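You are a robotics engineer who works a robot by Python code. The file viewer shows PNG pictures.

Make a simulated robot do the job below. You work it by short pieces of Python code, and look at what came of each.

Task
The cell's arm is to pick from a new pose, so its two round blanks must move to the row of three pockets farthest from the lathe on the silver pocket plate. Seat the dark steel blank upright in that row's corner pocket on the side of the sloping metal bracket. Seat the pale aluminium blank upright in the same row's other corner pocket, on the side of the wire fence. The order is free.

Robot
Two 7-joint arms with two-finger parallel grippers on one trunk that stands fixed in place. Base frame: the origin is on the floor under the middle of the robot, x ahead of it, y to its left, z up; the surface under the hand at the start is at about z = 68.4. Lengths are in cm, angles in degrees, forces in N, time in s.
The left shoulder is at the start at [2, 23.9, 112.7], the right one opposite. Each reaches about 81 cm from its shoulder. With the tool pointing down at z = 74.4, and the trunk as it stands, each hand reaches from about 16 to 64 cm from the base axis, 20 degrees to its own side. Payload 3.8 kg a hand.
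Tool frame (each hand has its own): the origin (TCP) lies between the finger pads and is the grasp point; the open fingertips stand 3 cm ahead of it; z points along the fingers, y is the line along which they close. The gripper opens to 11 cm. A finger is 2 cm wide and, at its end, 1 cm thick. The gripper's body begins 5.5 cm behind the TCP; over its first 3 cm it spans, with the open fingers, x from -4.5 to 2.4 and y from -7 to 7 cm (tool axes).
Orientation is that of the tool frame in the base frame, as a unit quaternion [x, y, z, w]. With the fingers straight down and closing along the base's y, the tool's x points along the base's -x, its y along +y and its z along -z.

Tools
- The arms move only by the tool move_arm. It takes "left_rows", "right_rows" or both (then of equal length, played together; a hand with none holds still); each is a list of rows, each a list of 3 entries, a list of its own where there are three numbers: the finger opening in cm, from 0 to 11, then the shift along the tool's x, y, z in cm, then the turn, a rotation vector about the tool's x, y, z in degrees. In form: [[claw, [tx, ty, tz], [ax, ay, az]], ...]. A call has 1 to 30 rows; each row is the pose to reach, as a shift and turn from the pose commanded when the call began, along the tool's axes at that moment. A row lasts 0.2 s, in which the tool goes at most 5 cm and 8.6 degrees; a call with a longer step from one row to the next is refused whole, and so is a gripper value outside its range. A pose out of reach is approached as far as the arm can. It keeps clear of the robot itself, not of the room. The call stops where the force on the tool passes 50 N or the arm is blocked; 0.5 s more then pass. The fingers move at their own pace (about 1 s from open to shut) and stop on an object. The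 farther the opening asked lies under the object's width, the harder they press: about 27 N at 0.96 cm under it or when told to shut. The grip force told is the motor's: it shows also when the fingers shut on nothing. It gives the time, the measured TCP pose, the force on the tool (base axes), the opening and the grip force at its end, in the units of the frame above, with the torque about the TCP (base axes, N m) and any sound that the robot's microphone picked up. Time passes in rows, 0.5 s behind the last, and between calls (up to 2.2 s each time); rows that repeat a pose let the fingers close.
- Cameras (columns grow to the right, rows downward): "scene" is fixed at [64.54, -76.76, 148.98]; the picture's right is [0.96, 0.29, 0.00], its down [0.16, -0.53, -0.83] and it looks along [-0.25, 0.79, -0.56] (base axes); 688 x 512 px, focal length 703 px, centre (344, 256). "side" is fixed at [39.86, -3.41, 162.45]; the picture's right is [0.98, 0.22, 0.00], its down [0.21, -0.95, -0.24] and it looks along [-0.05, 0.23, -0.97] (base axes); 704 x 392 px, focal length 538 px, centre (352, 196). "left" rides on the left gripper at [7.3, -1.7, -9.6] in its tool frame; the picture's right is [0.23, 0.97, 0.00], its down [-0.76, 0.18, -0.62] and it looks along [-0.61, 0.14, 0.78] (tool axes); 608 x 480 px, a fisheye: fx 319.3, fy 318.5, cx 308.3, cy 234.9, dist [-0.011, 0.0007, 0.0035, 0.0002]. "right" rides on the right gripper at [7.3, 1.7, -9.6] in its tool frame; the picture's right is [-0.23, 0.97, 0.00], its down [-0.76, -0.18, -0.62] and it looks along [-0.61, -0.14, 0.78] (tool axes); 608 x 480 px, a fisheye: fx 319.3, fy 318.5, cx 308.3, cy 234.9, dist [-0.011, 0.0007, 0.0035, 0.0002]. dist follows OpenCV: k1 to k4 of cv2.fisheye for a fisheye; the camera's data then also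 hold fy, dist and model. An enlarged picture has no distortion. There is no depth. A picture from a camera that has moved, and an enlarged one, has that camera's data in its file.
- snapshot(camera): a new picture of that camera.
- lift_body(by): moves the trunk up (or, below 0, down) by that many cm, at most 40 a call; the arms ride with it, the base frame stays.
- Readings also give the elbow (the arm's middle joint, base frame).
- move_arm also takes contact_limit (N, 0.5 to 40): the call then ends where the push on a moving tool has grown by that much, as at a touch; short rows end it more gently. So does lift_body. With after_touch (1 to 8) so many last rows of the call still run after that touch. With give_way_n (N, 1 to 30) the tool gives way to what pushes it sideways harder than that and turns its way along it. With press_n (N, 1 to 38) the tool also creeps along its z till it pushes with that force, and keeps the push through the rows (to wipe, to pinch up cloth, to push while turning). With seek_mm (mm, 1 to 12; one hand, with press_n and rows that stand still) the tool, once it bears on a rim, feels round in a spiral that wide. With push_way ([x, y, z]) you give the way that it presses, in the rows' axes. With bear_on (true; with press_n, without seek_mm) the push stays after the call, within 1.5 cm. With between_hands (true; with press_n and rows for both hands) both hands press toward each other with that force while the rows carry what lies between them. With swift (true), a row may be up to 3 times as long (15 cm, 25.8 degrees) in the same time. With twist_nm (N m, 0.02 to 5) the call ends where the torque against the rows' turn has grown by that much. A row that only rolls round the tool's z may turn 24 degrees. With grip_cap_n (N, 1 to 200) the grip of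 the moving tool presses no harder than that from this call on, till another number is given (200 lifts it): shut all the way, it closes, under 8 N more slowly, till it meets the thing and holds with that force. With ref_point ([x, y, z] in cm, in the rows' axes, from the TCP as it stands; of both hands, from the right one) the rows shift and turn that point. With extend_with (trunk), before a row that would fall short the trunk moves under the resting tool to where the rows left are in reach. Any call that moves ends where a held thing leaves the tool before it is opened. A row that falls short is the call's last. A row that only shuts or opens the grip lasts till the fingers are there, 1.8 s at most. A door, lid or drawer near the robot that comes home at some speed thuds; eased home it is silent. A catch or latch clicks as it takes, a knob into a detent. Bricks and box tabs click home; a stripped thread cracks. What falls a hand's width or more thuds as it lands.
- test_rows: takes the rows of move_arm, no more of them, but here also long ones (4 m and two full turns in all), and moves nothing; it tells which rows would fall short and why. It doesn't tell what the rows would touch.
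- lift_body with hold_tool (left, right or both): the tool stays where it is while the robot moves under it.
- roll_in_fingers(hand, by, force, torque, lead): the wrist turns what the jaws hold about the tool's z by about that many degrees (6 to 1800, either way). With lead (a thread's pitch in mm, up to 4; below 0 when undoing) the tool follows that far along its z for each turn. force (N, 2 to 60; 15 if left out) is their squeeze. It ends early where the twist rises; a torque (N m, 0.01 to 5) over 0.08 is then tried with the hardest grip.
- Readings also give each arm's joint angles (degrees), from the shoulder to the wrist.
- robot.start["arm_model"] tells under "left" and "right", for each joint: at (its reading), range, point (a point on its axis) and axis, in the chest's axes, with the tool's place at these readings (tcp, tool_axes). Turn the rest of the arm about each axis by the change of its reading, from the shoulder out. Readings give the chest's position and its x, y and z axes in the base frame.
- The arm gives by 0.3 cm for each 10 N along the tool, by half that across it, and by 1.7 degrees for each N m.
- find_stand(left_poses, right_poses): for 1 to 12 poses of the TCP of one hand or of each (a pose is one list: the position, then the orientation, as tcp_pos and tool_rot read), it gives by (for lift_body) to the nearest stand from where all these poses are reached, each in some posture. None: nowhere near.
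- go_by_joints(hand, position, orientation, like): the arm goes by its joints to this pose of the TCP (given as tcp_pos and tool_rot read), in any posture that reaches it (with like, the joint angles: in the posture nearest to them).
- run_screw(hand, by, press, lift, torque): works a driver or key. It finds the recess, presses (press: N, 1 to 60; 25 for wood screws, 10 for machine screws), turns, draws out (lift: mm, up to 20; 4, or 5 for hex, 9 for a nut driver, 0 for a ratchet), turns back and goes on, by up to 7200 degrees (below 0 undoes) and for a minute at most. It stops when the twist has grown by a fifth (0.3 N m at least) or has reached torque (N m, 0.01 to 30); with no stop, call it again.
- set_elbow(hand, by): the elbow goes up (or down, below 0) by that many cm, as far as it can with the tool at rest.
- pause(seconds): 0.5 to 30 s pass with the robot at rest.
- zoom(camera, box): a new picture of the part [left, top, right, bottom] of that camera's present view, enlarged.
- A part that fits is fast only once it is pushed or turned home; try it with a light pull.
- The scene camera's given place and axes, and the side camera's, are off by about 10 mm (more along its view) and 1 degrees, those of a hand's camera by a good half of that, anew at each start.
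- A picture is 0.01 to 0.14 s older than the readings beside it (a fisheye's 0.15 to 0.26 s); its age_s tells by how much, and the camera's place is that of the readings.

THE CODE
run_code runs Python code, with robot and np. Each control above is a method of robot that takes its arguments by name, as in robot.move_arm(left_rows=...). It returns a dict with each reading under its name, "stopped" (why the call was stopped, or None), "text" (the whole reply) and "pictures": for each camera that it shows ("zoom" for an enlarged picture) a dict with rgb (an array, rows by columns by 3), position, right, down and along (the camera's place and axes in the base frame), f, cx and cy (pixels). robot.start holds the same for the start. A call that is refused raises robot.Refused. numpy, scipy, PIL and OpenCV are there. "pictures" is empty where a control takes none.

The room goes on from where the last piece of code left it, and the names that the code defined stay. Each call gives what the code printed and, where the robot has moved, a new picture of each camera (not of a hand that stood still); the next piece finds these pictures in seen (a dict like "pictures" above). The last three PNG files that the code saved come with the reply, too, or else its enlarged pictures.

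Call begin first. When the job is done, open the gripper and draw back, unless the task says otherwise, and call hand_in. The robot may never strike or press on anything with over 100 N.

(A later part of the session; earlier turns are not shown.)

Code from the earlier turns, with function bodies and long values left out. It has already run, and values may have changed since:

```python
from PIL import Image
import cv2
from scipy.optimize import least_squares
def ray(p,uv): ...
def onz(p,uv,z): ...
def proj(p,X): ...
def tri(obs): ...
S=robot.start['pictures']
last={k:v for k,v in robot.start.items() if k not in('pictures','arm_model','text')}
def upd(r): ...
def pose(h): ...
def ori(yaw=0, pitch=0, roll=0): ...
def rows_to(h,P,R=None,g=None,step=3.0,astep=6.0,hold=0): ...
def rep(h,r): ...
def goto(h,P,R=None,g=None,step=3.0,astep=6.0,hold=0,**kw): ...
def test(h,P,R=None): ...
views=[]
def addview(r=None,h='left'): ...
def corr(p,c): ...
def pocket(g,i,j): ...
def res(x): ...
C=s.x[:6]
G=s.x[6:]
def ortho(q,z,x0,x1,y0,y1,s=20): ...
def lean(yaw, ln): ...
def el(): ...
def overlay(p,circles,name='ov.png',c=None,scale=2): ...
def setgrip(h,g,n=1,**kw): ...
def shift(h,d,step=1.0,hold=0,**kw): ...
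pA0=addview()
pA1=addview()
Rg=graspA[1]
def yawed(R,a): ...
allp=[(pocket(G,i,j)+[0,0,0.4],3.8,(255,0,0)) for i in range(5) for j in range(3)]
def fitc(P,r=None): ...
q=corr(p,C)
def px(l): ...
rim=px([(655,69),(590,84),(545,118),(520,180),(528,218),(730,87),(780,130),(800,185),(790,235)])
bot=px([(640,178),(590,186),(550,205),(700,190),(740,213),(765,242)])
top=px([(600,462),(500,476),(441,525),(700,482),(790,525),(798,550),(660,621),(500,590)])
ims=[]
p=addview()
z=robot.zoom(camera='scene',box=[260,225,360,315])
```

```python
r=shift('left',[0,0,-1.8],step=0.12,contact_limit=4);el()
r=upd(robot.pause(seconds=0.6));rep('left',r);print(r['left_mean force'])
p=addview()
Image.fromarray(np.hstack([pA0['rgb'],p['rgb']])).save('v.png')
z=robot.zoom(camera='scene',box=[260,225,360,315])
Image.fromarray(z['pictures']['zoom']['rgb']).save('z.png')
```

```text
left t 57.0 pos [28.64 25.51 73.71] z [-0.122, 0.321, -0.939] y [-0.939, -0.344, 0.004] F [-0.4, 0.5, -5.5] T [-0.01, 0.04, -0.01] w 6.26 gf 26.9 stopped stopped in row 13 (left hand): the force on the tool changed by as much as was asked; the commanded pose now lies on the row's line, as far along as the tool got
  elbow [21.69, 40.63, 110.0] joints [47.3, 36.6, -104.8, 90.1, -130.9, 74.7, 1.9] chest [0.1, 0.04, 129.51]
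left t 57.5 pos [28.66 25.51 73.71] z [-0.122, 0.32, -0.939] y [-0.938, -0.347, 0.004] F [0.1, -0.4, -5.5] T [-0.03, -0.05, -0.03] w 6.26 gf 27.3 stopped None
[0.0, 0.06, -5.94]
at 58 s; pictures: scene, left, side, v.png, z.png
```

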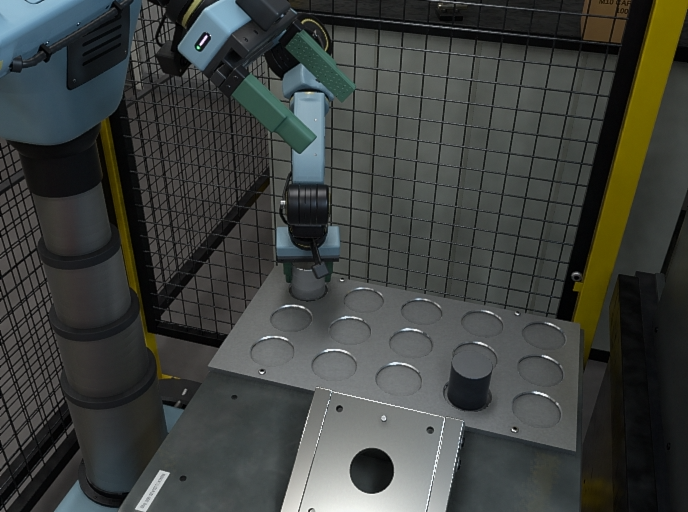

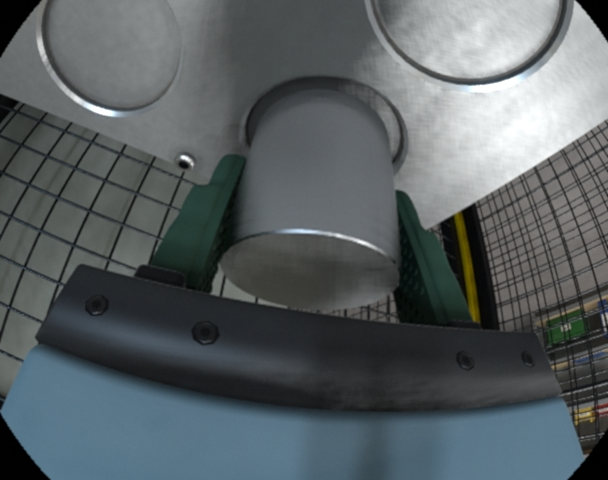

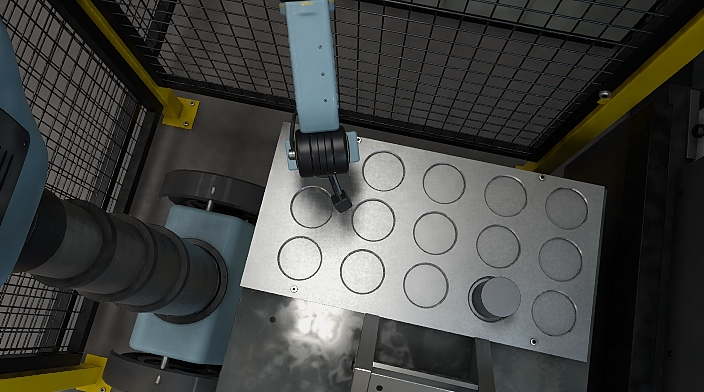

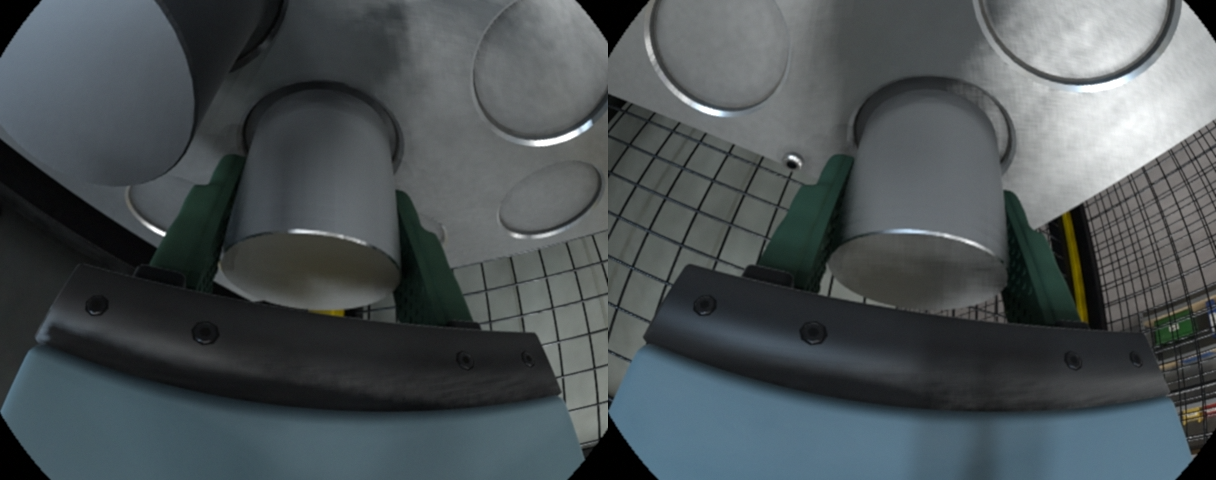

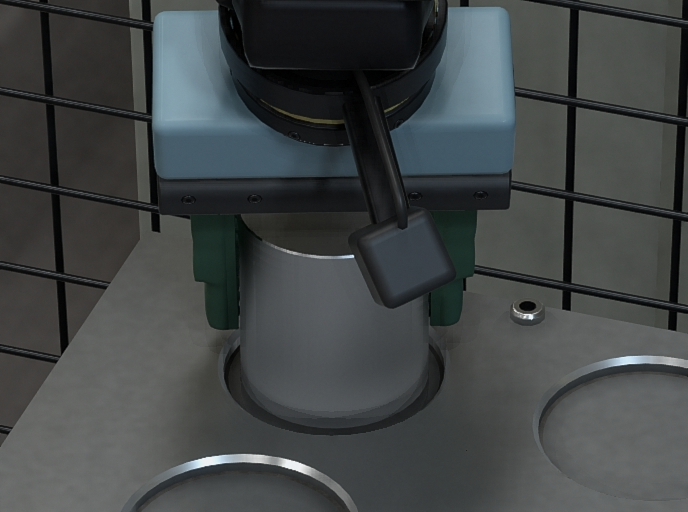

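```python
for k in range(4):
    r=shift('left',[0,0,-0.1],step=0.05,hold=3)
    f=r['left_mean force'];print('mean',f)
    if f[2]>-1.5: break
```

```text
left t 58.6 pos [28.59 25.55 73.49] z [-0.121, 0.322, -0.939] y [-0.939, -0.344, 0.003] F [-0.3, -0.3, -3.8] T [0.03, -0.06, -0.03] w 6.26 gf 26.7 stopped None
mean [0.68, 0.24, -4.41]
left t 59.7 pos [28.61 25.5  73.49] z [-0.12, 0.321, -0.94] y [-0.938, -0.347, 0.001] F [-1.5, 0.3, -4.1] T [0.06, -0.1, -0.02] w 6.26 gf 27.0 stopped None
mean [-0.51, 0.76, -3.29]
left t 60.8 pos [28.61 25.5  73.49] z [-0.119, 0.321, -0.939] y [-0.939, -0.344, 0.002] F [-1.0, -0.1, -0.4] T [0.04, -0.1, 0.01] w 6.26 gf 26.8 stopped None
mean [-1.07, 0.31, -0.15]
at 61 s; pictures: scene, side
```

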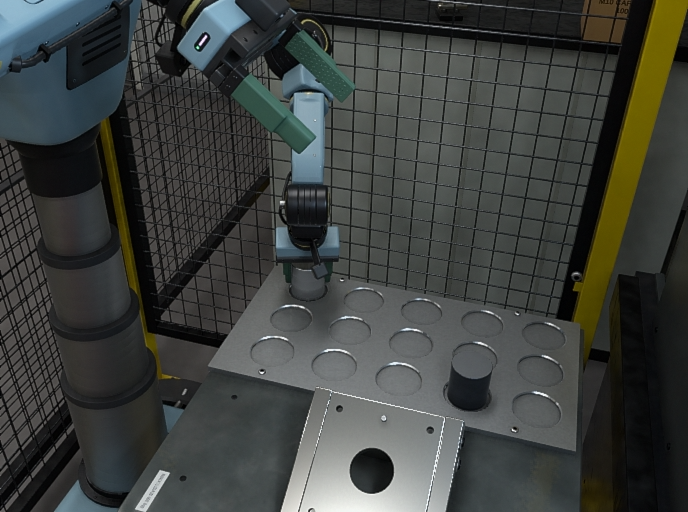

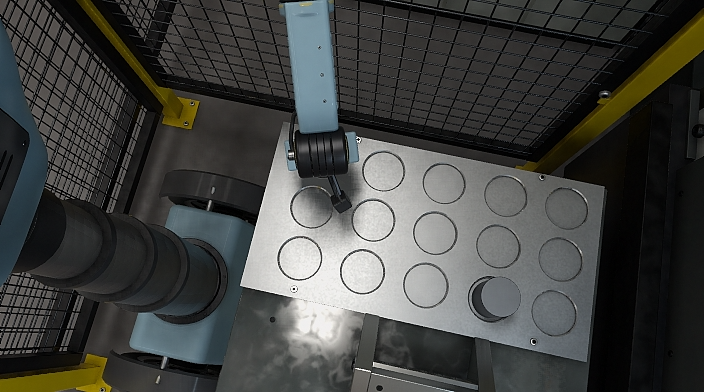

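```python
r=setgrip('left',6.6,2)
r=setgrip('left',9.0,2)
p0,R0=pose('left')
r=goto('left',p0+R0.apply([0,0,-8.5]),R0,step=1.2,contact_limit=6);el()
p=addview()
overlay(p,allp+[(pocket(G,0,2)*[1,1,0]+[0,0,75.9],3.1,(255,255,0))])
z=robot.zoom(camera='scene',box=[260,225,360,315])
Image.fromarray(z['pictures']['zoom']['rgb']).save('z.png')
```

```text
left t 61.8 pos [28.61 25.54 73.52] z [-0.12, 0.32, -0.94] y [-0.939, -0.344, 0.003] F [-0.1, 0.6, -0.2] T [0.03, -0.02, 0.0] w 6.57 gf 0.1 stopped None
  mean F [-0.21, 0.4, -2.03]
left t 62.8 pos [28.61 25.54 73.52] z [-0.12, 0.32, -0.94] y [-0.939, -0.344, 0.003] F [-0.2, 0.6, -0.2] T [0.0, -0.03, 0.01] w 8.95 gf 0.0 stopped None
  mean F [0.02, -0.07, -0.03]
left t 66.7 pos [29.72 22.73 81.49] z [-0.12, 0.32, -0.94] y [-0.939, -0.344, 0.003] F [-0.5, 0.8, 0.2] T [0.02, 0.02, -0.01] w 8.95 gf 0.1 stopped None
  elbow [23.41, 41.89, 112.9] joints [53.6, 38.6, -101.7, 103.1, -126.3, 85.9, 5.6] chest [0.07, 0.04, 129.58]
at 67 s; pictures: scene, left, side, ov.png, z.png
```

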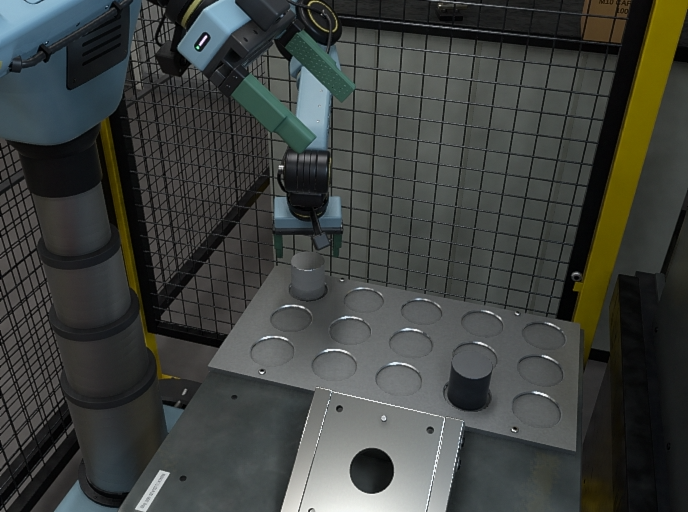

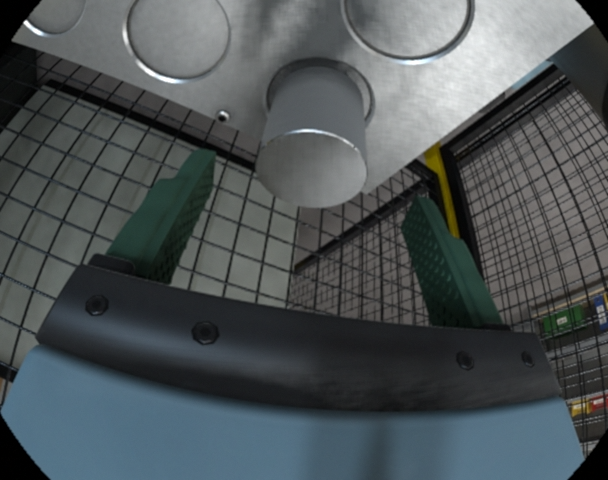

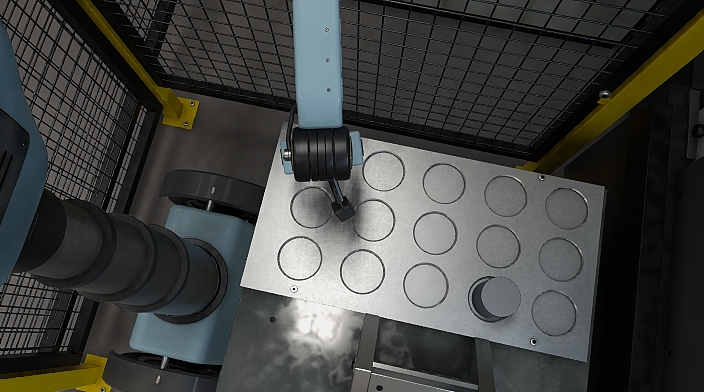

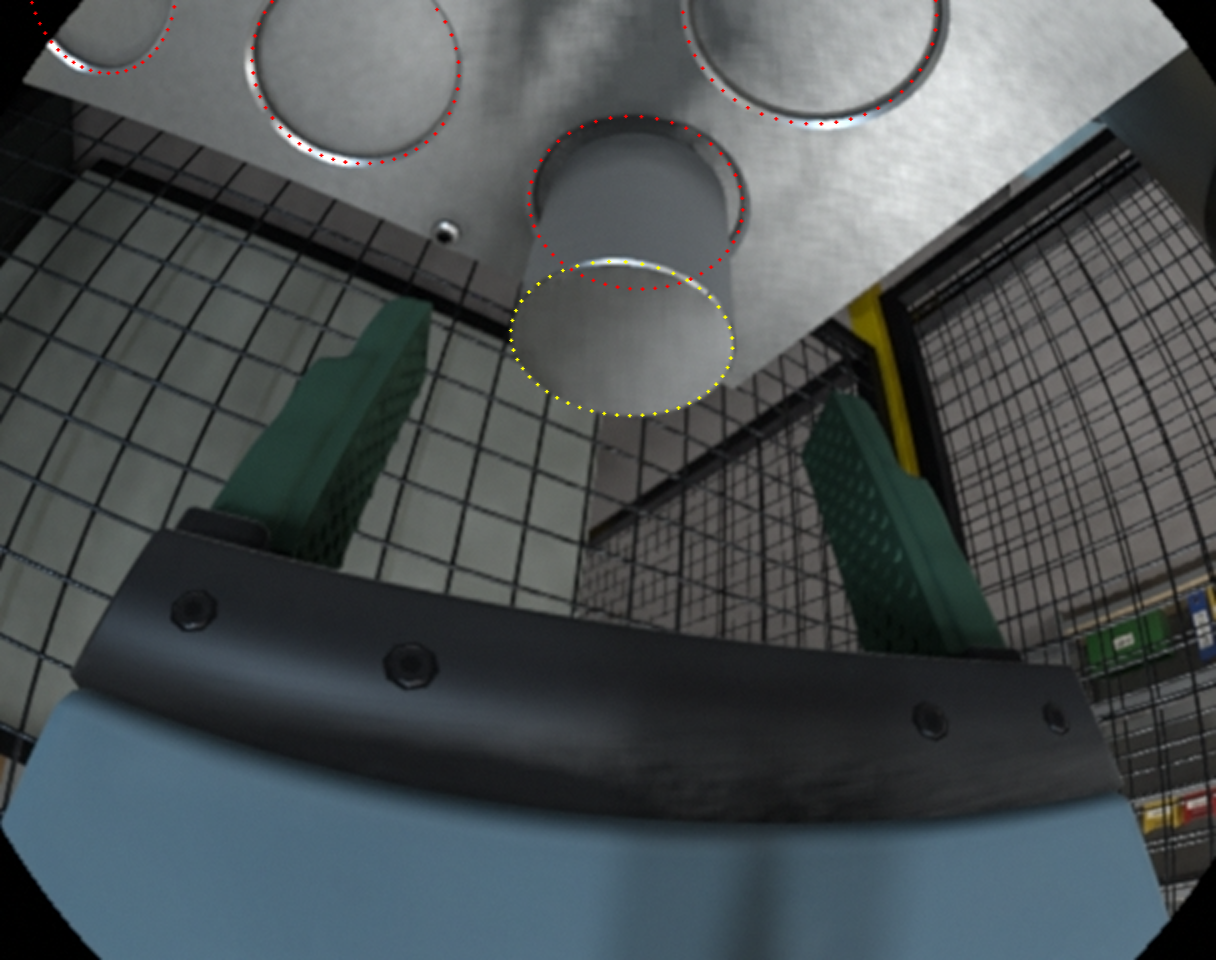

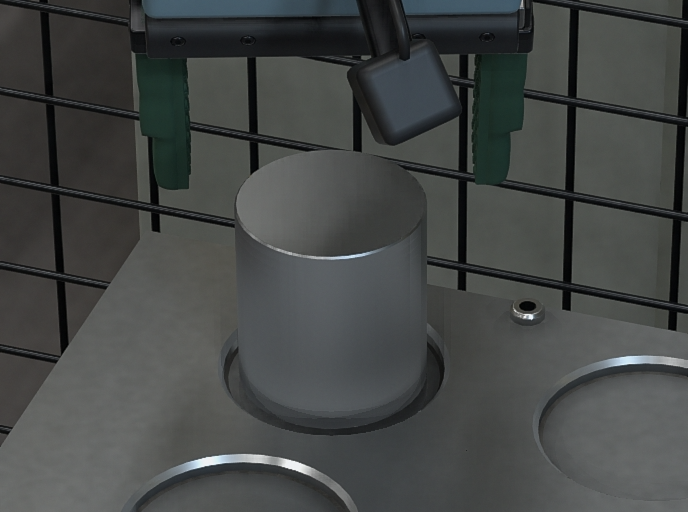

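```python
v2=corr(views[2]['p'],C);v0=corr(views[0]['p'],C);v7=corr(views[7]['p'],C);v6=corr(views[6]['p'],C)
print('top corner -x',tri([(S['right'],(250,44)),(v2,(74,50)),(S['scene'],(318,389))]))
print('top corner +x',tri([(S['right'],(304,233)),(v0,(46,194)),(S['scene'],(463,420))]))
print('leg',tri([(S['right'],(338,22)),(v2,(186,67))]))
r=goto('left',[40,18,83],lean(70,20),step=2);el()
r=goto('left',[51,13,84],lean(10,20),step=2);el()
r=upd(robot.lift_body(by=-27,hold_tool='left'));rep('left',r);el()
RS=lean(0,20)
test('left',[61.83,6.9,83],RS);test('left',[61.83,6.9,73],RS)
```

```text
top corner -x (array([40.98, -8.83, 78.2 ]), [0.6389851726601331, 0.5848379021848125, 1.1980105400258865])
top corner +x (array([61.33, -8.59, 78.69]), [0.5015052066342736, 1.0132656485689817, 1.1180305876428334])
leg (array([41.43, -0.3 , 68.05]), [0.29603886751820174, 0.2960388675182082])
left t 68.4 pos [40.03 17.98 82.92] z [0.111, 0.33, -0.938] y [-0.94, 0.341, 0.009] F [0.6, 0.5, 0.3] T [0.02, -0.01, 0.01] w 8.95 gf 0.0 stopped None
  elbow [28.29, 36.16, 115.22] joints [63.0, 27.3, -106.8, 91.4, -129.0, 80.6, -32.2] chest [0.08, 0.03, 129.58]
left t 71.0 pos [51.07 12.89 84.06] z [0.337, 0.056, -0.94] y [-0.175, 0.985, -0.005] F [0.1, 0.8, 1.0] T [-0.02, 0.0, 0.0] w 8.95 gf 0.0 stopped None
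  elbow [31.11, 32.86, 118.45] joints [71.2, 21.0, -113.4, 77.3, -126.6, 53.9, -92.5] chest [0.09, 0.02, 129.58]
left t 75.6 pos [51.04 13.04 84.17] z [0.339, 0.056, -0.939] y [-0.179, 0.984, -0.005] F [-0.2, -0.4, 0.2] T [0.0, 0.03, -0.02] w 8.95 gf 0.1 stopped None
  elbow [30.88, 38.1, 106.45] joints [98.9, 31.2, -102.8, 100.7, -104.1, 76.9, -97.7] chest [-0.03, 0.01, 102.66]
every row is in reach
every row is in reach
at 76 s; pictures: scene, right, left, side
```

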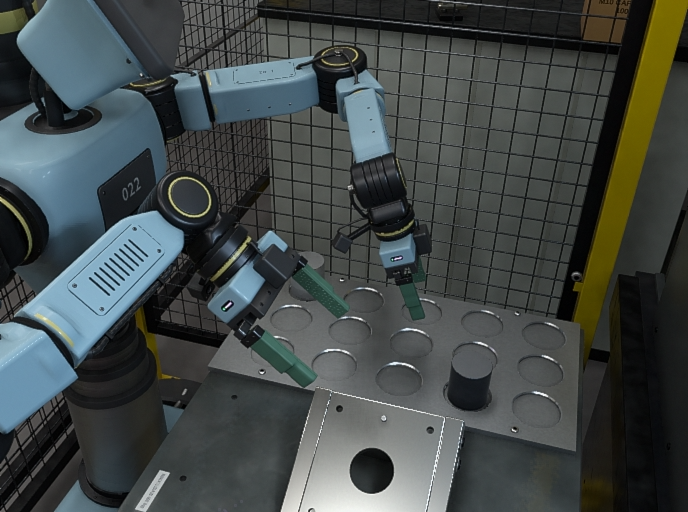

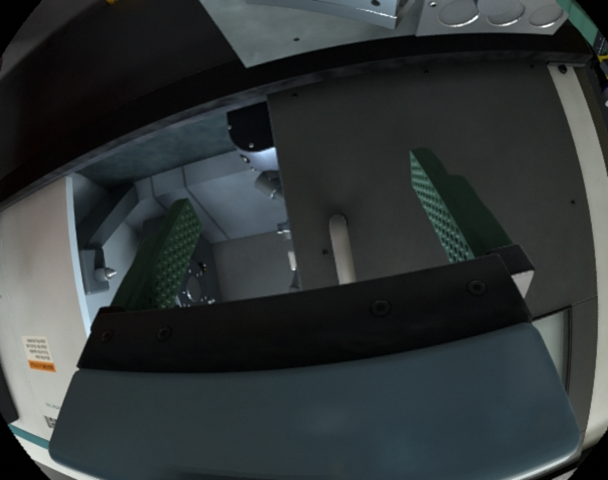

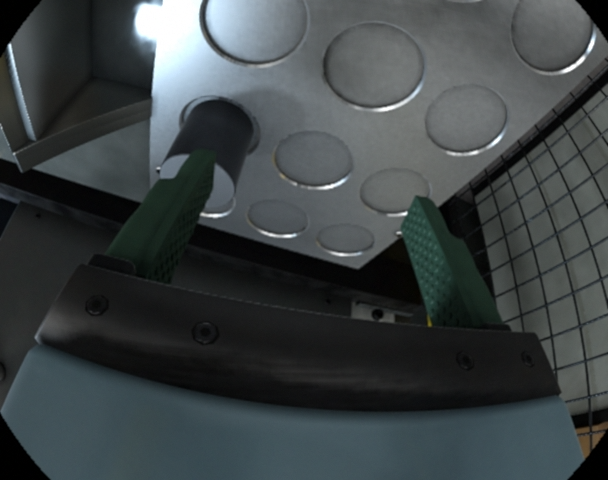

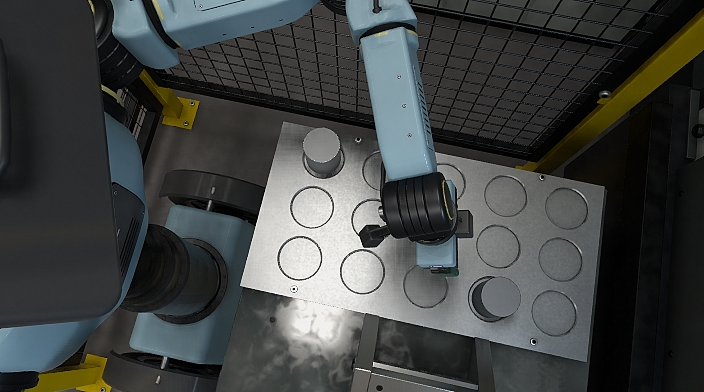

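```python
r=goto('left',[61.8,6.9,82],RS,g=9.0,step=2,hold=2);el()
p=addview()
overlay(p,allp+[([61.83,6.83,75.9],3.1,(255,255,0))])
```

```text
left t 77.5 pos [61.74  6.76 81.94] z [0.343, 0.002, -0.939] y [-0.0, 1.0, 0.002] F [-0.7, 0.6, 0.2] T [0.03, 0.02, 0.02] w 8.95 gf 0.1 stopped None
  elbow [33.98, 27.98, 103.51] joints [92.4, 11.9, -100.4, 63.1, -99.8, 70.0, -125.5] chest [-0.03, 0.01, 102.67]
at 77 s; pictures: scene, left, side, ov.png
```

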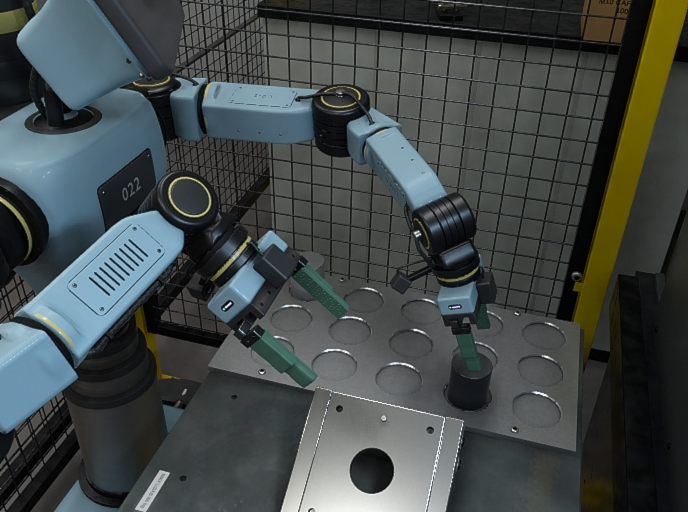

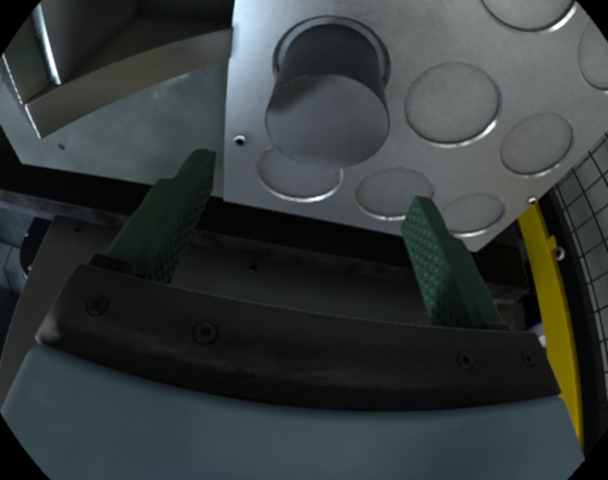

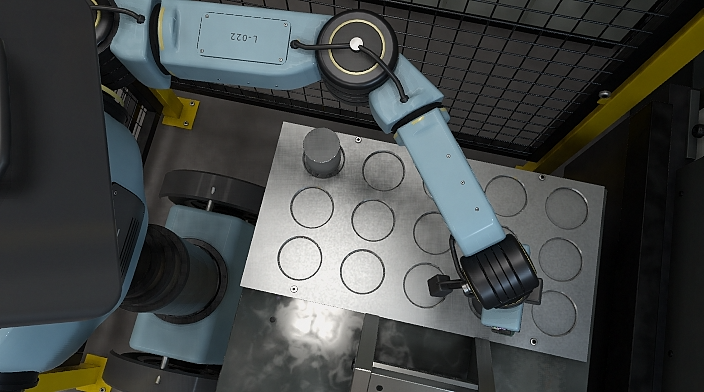

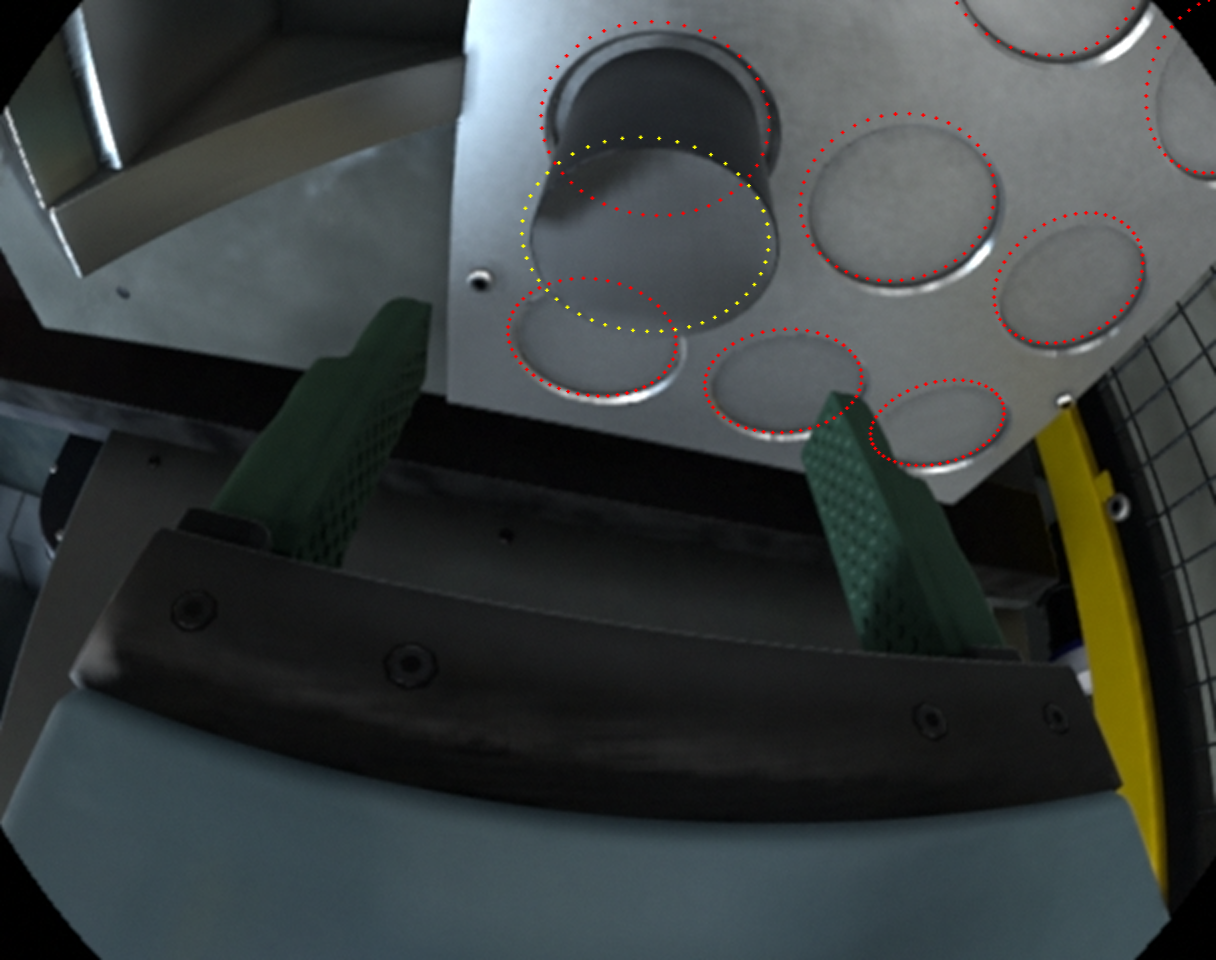

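```python
Mt=np.stack([[0.2262,0.9741,0],[-0.7618,0.1765,-0.6233],[-0.6069,0.1414,0.782]],1)
def tcp_cam(pp):
    M=np.stack([pp['right'],pp['down'],pp['along']],1);Rt=M@np.linalg.inv(Mt)
    return pp['position']-Rt@np.array([7.3,-1.7,-9.6]),Rt
q=corr(p,C);tc,Rt=tcp_cam(p);print(tc,Rt[:,2].round(3).tolist())
top=px([(650,146),(590,157),(548,190),(531,235),(545,280),(700,153),(750,183),(778,240),(765,285),(715,325)])
for zz in (75.7,75.9,76.1): print(zz,fitc(onz(q,top,zz)))
cs=fitc(onz(q,top,75.9))[0]
d=np.r_[cs[:2]-tc[:2],0];print(d)
d=np.clip(d,-.5,.5)
r=shift('left',d+[0,0,-4],step=1.2,contact_limit=6)
if not r['stopped']:
    r=shift('left',[0,0,73.2-pose('left')[0][2]],step=0.8,contact_limit=6);el()
p=addview()
overlay(p,[(np.r_[cs[:2],75.9],3.1,(255,255,0))]);print(tcp_cam(p)[0])
z=robot.zoom(camera='scene',box=[410,310,530,420])
Image.fromarray(z['pictures']['zoom']['rgb']).save('z.png')
```

```text
[61.78  6.94 81.96] [0.343, 0.002, -0.939]
75.7 (array([62.11,  7.14,  3.14]), np.float64(0.04191861447010714))
75.9 (array([61.96,  7.11,  3.1 ]), np.float64(0.041281875683929936))
76.1 (array([61.8 ,  7.08,  3.05]), np.float64(0.040645136898164846))
[0.18 0.17 0.  ]
left t 79.4 pos [61.94  6.96 77.84] z [0.344, 0.002, -0.939] y [-0.002, 1.0, 0.002] F [-0.1, -0.2, -0.4] T [0.0, -0.05, 0.01] w 8.95 gf 0.1 stopped None
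left t 81.8 pos [61.75  6.97 73.25] z [0.344, 0.004, -0.939] y [-0.003, 1.0, 0.004] F [0.5, 0.1, -0.2] T [0.04, 0.02, 0.0] w 8.95 gf 0.0 stopped None
  elbow [33.86, 26.45, 98.91] joints [84.2, 9.6, -103.4, 57.7, -104.2, 62.3, -125.3] chest [-0.04, 0.01, 102.67]
[61.85  7.01 73.25]
at 82 s; pictures: scene, left, side, ov.png, z.png
```

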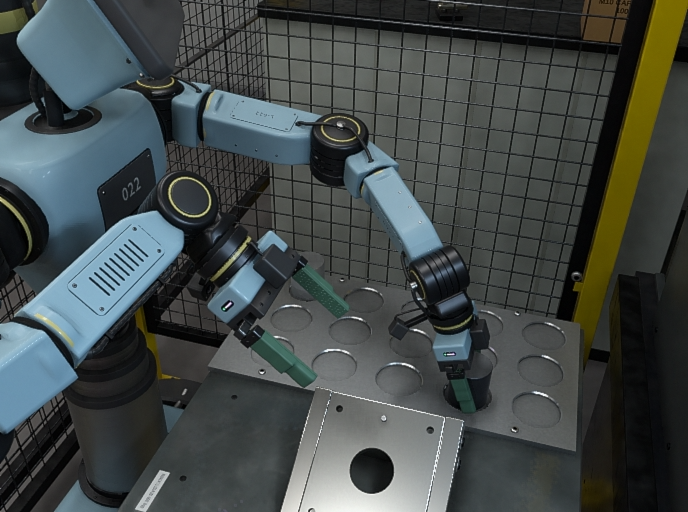

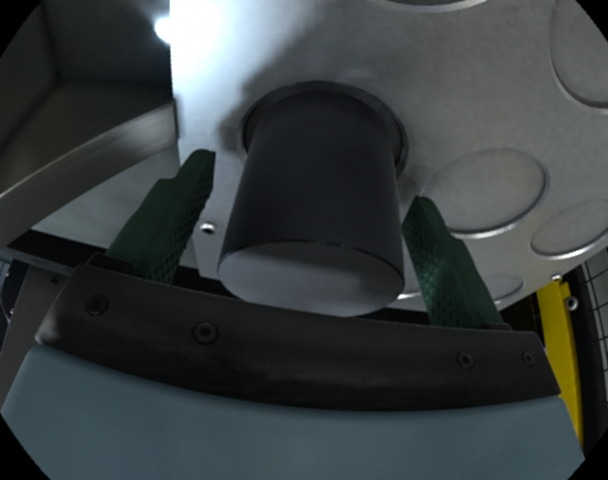

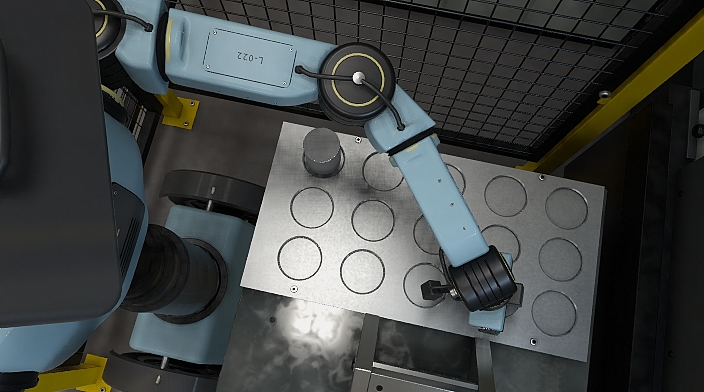

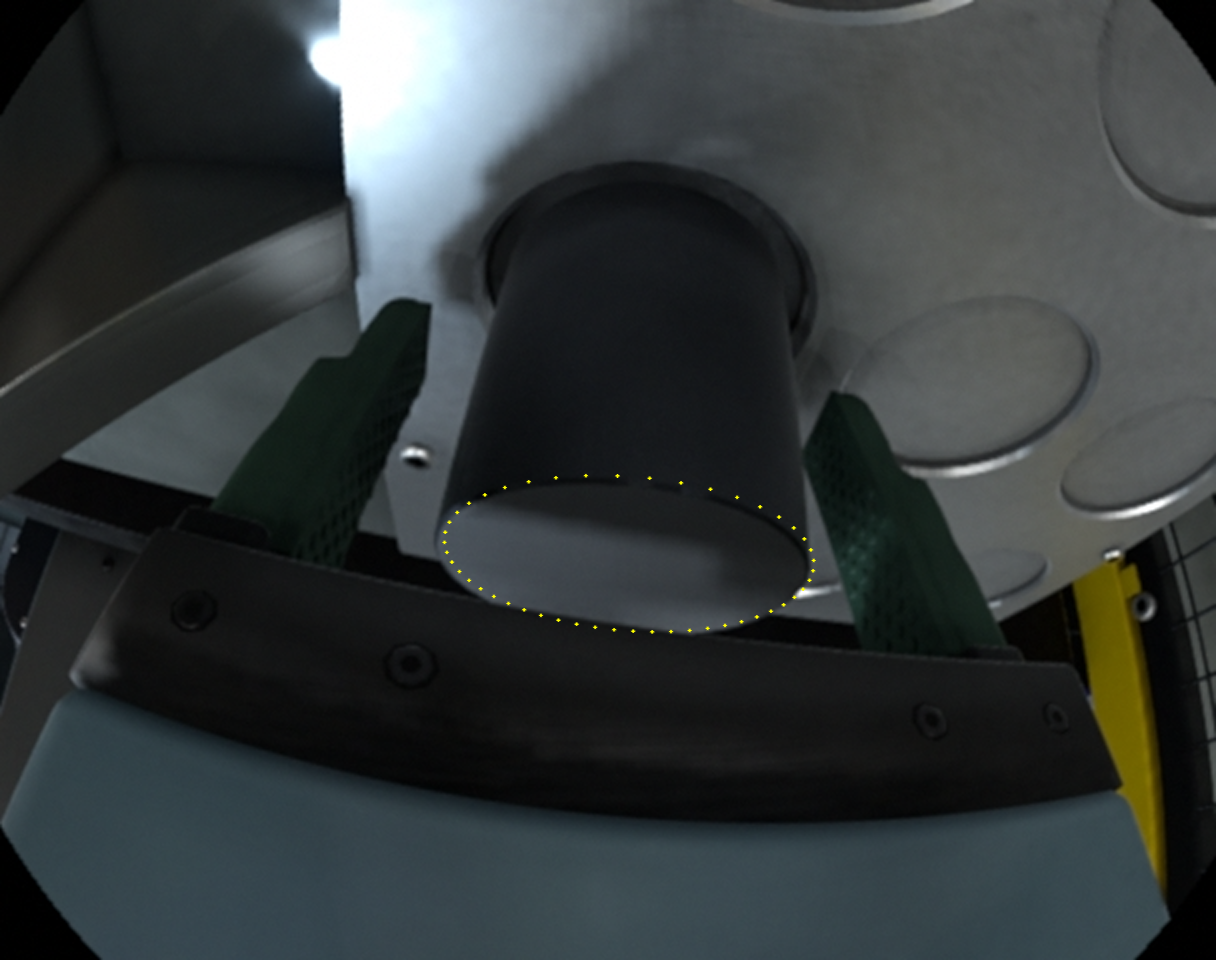

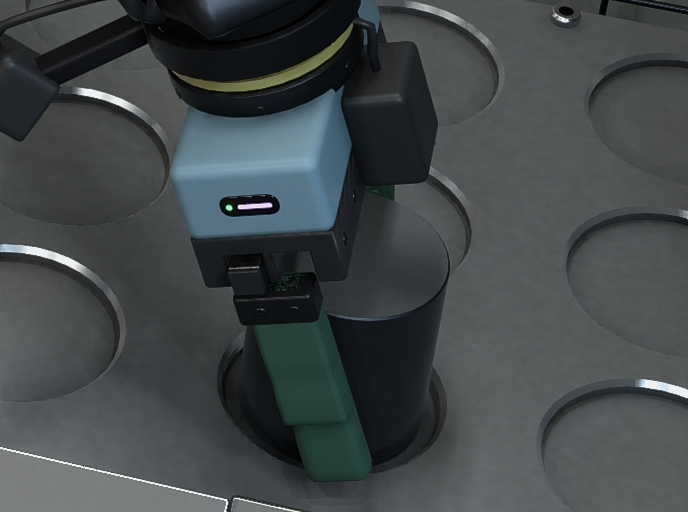

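```python
r=shift('left',[0.15,0,0],step=0.2)
r=setgrip('left',0,4)
graspS=pose('left'); pS0=addview()
r=shift('left',[0,0,1.8],step=0.15,hold=3);print(r.get('left_mean force'))
pS1=addview()
r=upd(robot.pause(seconds=3));rep('left',r);print(r['left_mean force'])
pS2=addview()
Image.fromarray(np.hstack([x['rgb'][:360,130:500] for x in (pS0,pS1,pS2)])).resize((1665,540),Image.BICUBIC).save('v.png')
z=robot.zoom(camera='scene',box=[410,310,530,420])
Image.fromarray(z['pictures']['zoom']['rgb']).save('z.png')
```

```text
left t 82.4 pos [62.02  6.92 73.39] z [0.344, 0.002, -0.939] y [-0.002, 1.0, 0.002] F [-1.1, -0.5, -0.4] T [0.03, 0.03, 0.02] w 8.95 gf 0.1 stopped None
left t 83.8 pos [62.02  6.94 73.4 ] z [0.343, -0.0, -0.939] y [0.002, 1.0, 0.0] F [0.4, -0.3, 0.6] T [-0.09, 0.07, -0.18] w 6.35 gf 27.2 stopped None
  mean F [-0.11, 0.35, -0.16]
left t 87.3 pos [62.28  7.04 74.97] z [0.343, -0.001, -0.939] y [0.006, 1.0, 0.001] F [0.2, 0.5, -16.6] T [0.05, 0.0, 0.03] w 6.32 gf 26.9 stopped None
[0.31, 0.23, -17.26]
left t 90.3 pos [62.09  7.   75.01] z [0.341, 0.001, -0.94] y [0.006, 1.0, 0.003] F [0.3, -0.7, -16.1] T [-0.02, 0.04, -0.01] w 6.32 gf 27.2 stopped None
[-0.03, -0.02, -17.06]
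at 90 s; pictures: scene, left, side, v.png, z.png
```

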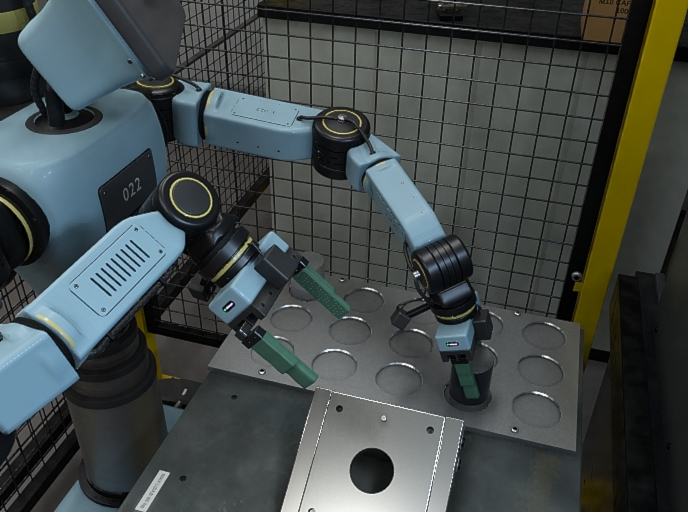

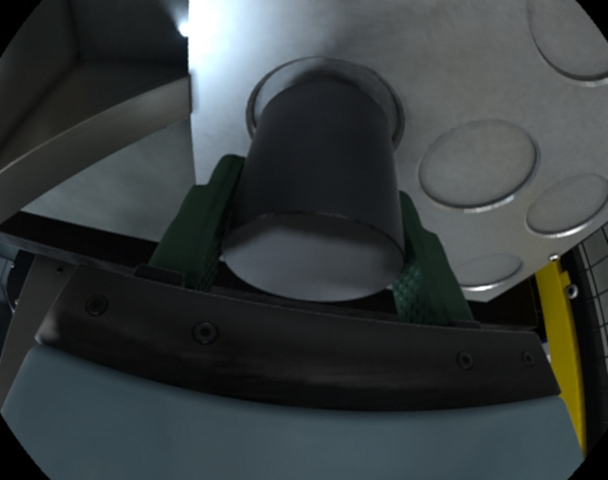

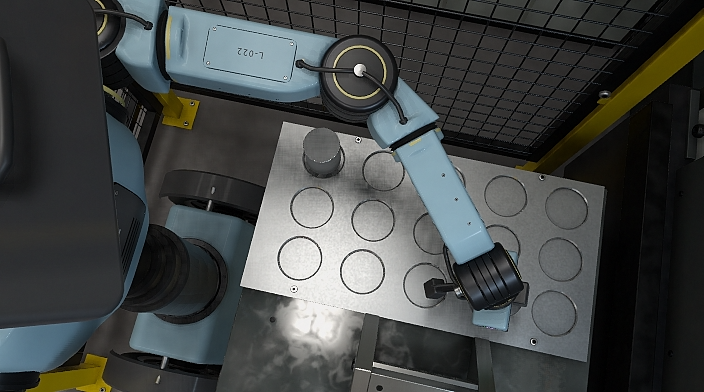

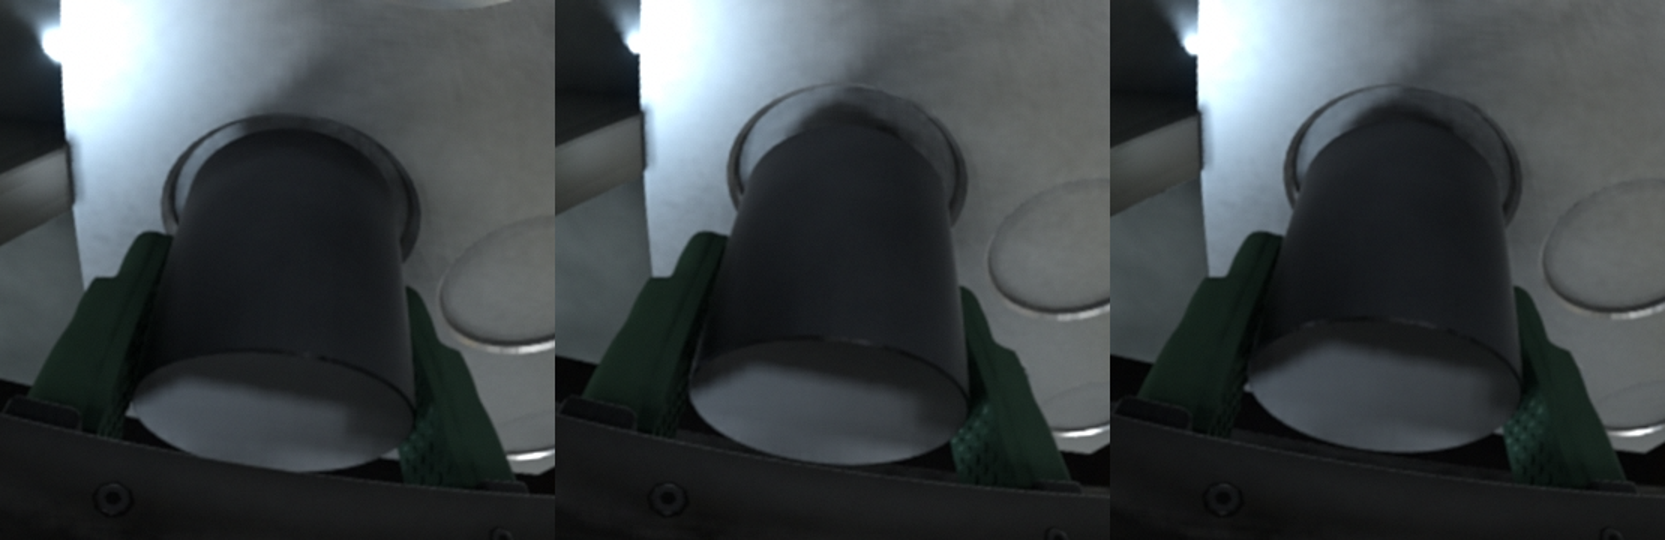

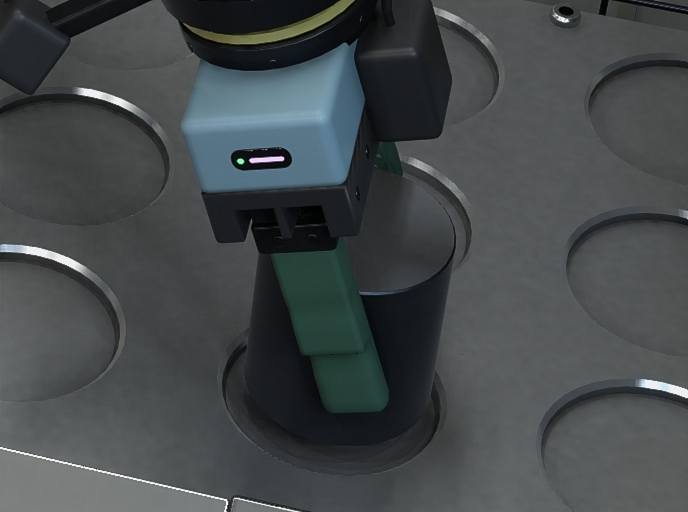

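```python
pS3=addview()
r=shift('left',[0,0,-1.6],step=0.15,contact_limit=10)
for k in range(6):
    r=shift('left',[0,0,-0.15],step=0.15,hold=2)
    f=r['left_mean force'];print('mean',f)
    if f[2]>-3: break
pS4=addview()
Image.fromarray(np.hstack([x['rgb'][:360,130:500] for x in (pS2,pS3,pS4)])).resize((1665,540),Image.BICUBIC).save('v.png')
print([ (x.get('age_s')) for x in (pS0,pS1,pS2,pS3,pS4)])
```

```text
left t 92.8 pos [62.08  6.91 74.3 ] z [0.341, -0.001, -0.94] y [0.006, 1.0, 0.001] F [0.8, -0.4, -13.2] T [0.11, -0.03, 0.0] w 6.32 gf 26.4 stopped stopped in row 10 (left hand): the force on the tool changed by as much as was asked; the commanded pose now lies on the row's line, as far along as the tool got
left t 93.8 pos [62.09  6.89 74.35] z [0.341, -0.001, -0.94] y [0.006, 1.0, 0.001] F [-2.5, -0.6, -9.6] T [-0.15, -0.02, -0.06] w 6.32 gf 27.0 stopped None
mean [-1.63, 0.47, -10.19]
left t 94.7 pos [62.03  6.98 74.24] z [0.343, -0.001, -0.939] y [0.004, 1.0, 0.001] F [-0.2, -3.2, -5.7] T [0.12, 0.09, -0.01] w 6.32 gf 27.0 stopped None
mean [-0.91, -2.11, -5.56]
left t 95.6 pos [62.02  6.97 74.24] z [0.344, -0.003, -0.939] y [0.006, 1.0, -0.001] F [-0.1, 1.8, -1.5] T [-0.25, -0.11, -0.09] w 6.32 gf 27.0 stopped None
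mean [1.36, 0.0, -1.6]
[0.201, 0.203, 0.18, 0.18, 0.199]
at 96 s; pictures: scene, left, side, v.png
```

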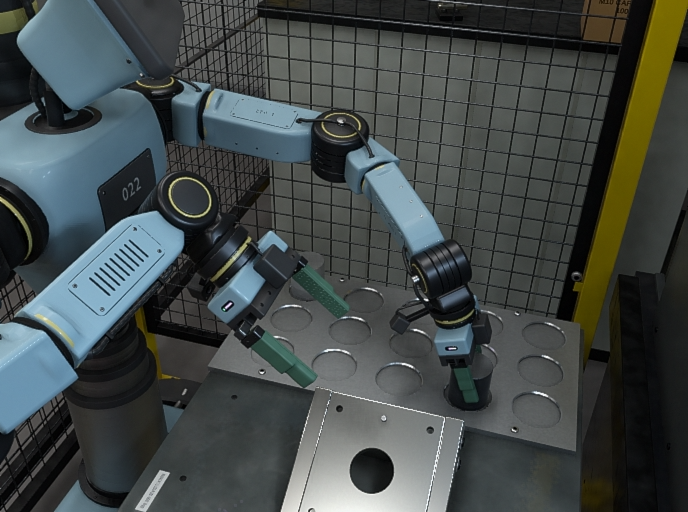

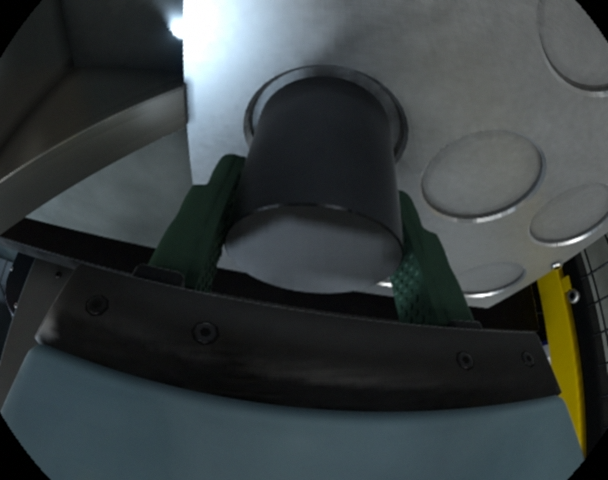

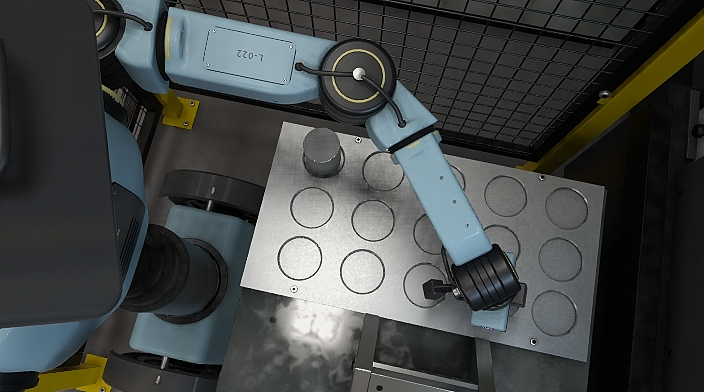

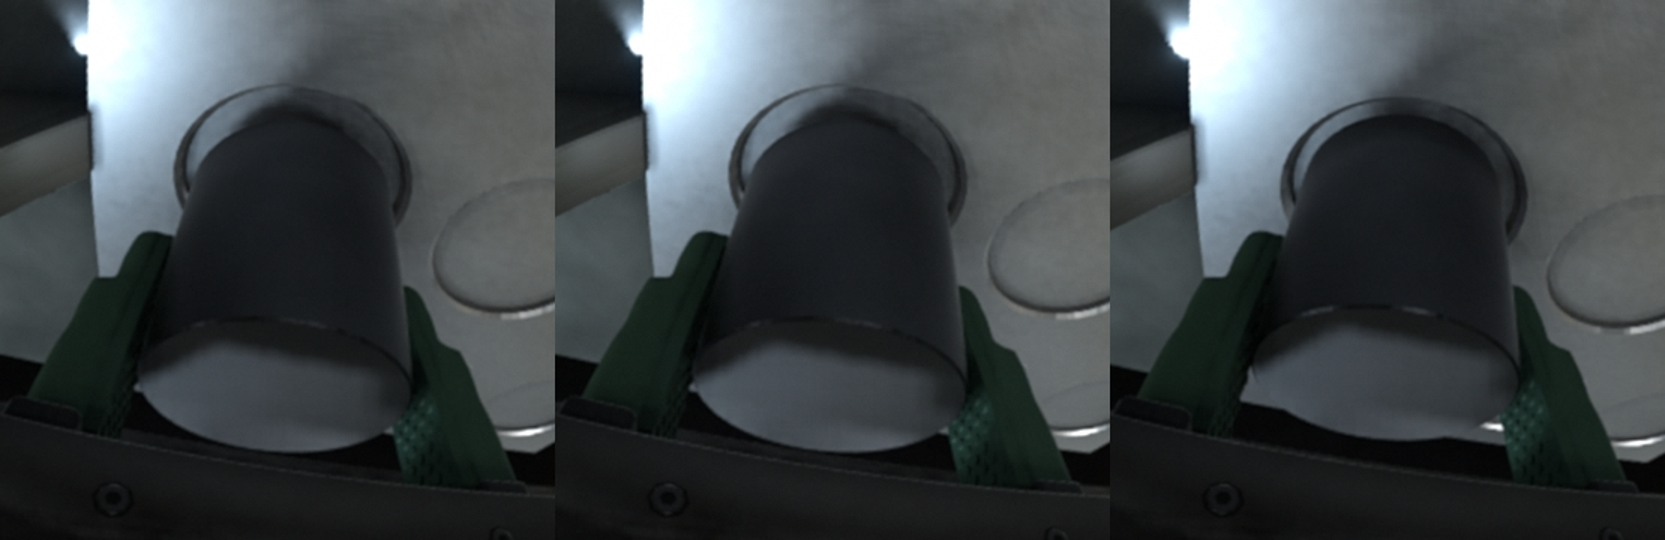

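```python
r=setgrip('left',6.7,1)
r=setgrip('left',8.0,1)
r=goto('left',[61.95,6.98,72.9],RS,step=0.4,contact_limit=6)
p=addview();print(tcp_cam(p)[0])
overlay(p,[(np.r_[cs[:2],75.9],3.1,(255,255,0))])
def path_rows(h,poses,g):
    p0,R0=pose(h)
    return [[float(g),R0.inv().apply(np.array(P)-p0).tolist(),(R0.inv()*R).as_rotvec(degrees=True).tolist()] for P,R in poses]
for yw in (0,30,60,90):
    ps=[([61.95,7,76],RS)]+[([61.95+(28.4-61.95)*s,7.1,76],lean(yw*s,20)) for s in np.linspace(0,1,14)[1:]]+[([28.4,7.1,73],lean(yw,20)),([28.4,7.1,82],lean(yw,20))]
    print(yw,robot.test_rows(left_rows=path_rows('left',ps,8))['text'])
```

```text
left t 98.3 pos [61.8   6.87 74.52] z [0.343, -0.001, -0.939] y [0.004, 1.0, 0.001] F [0.4, -0.5, -0.4] T [0.01, -0.03, 0.02] w 6.75 gf 0.1 stopped None
  mean F [-0.08, 0.07, -1.48]
left t 98.9 pos [61.81  6.87 74.51] z [0.343, -0.001, -0.939] y [0.004, 1.0, 0.001] F [-0.6, -1.0, 0.5] T [-0.01, 0.01, 0.0] w 8.03 gf 0.2 stopped None
  mean F [-0.06, -0.16, -0.02]
left t 100.3 pos [62.13  7.06 72.22] z [0.343, 0.003, -0.939] y [-0.004, 1.0, 0.001] F [0.6, -0.7, 1.8] T [-0.01, 0.01, -0.02] w 8.03 gf 0.0 stopped None
[62.27  6.94 72.13]
0 every row is in reach
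30 every row is in reach
60 every row is in reach
90 every row is in reach
at 100 s; pictures: scene, left, side, ov.png
```

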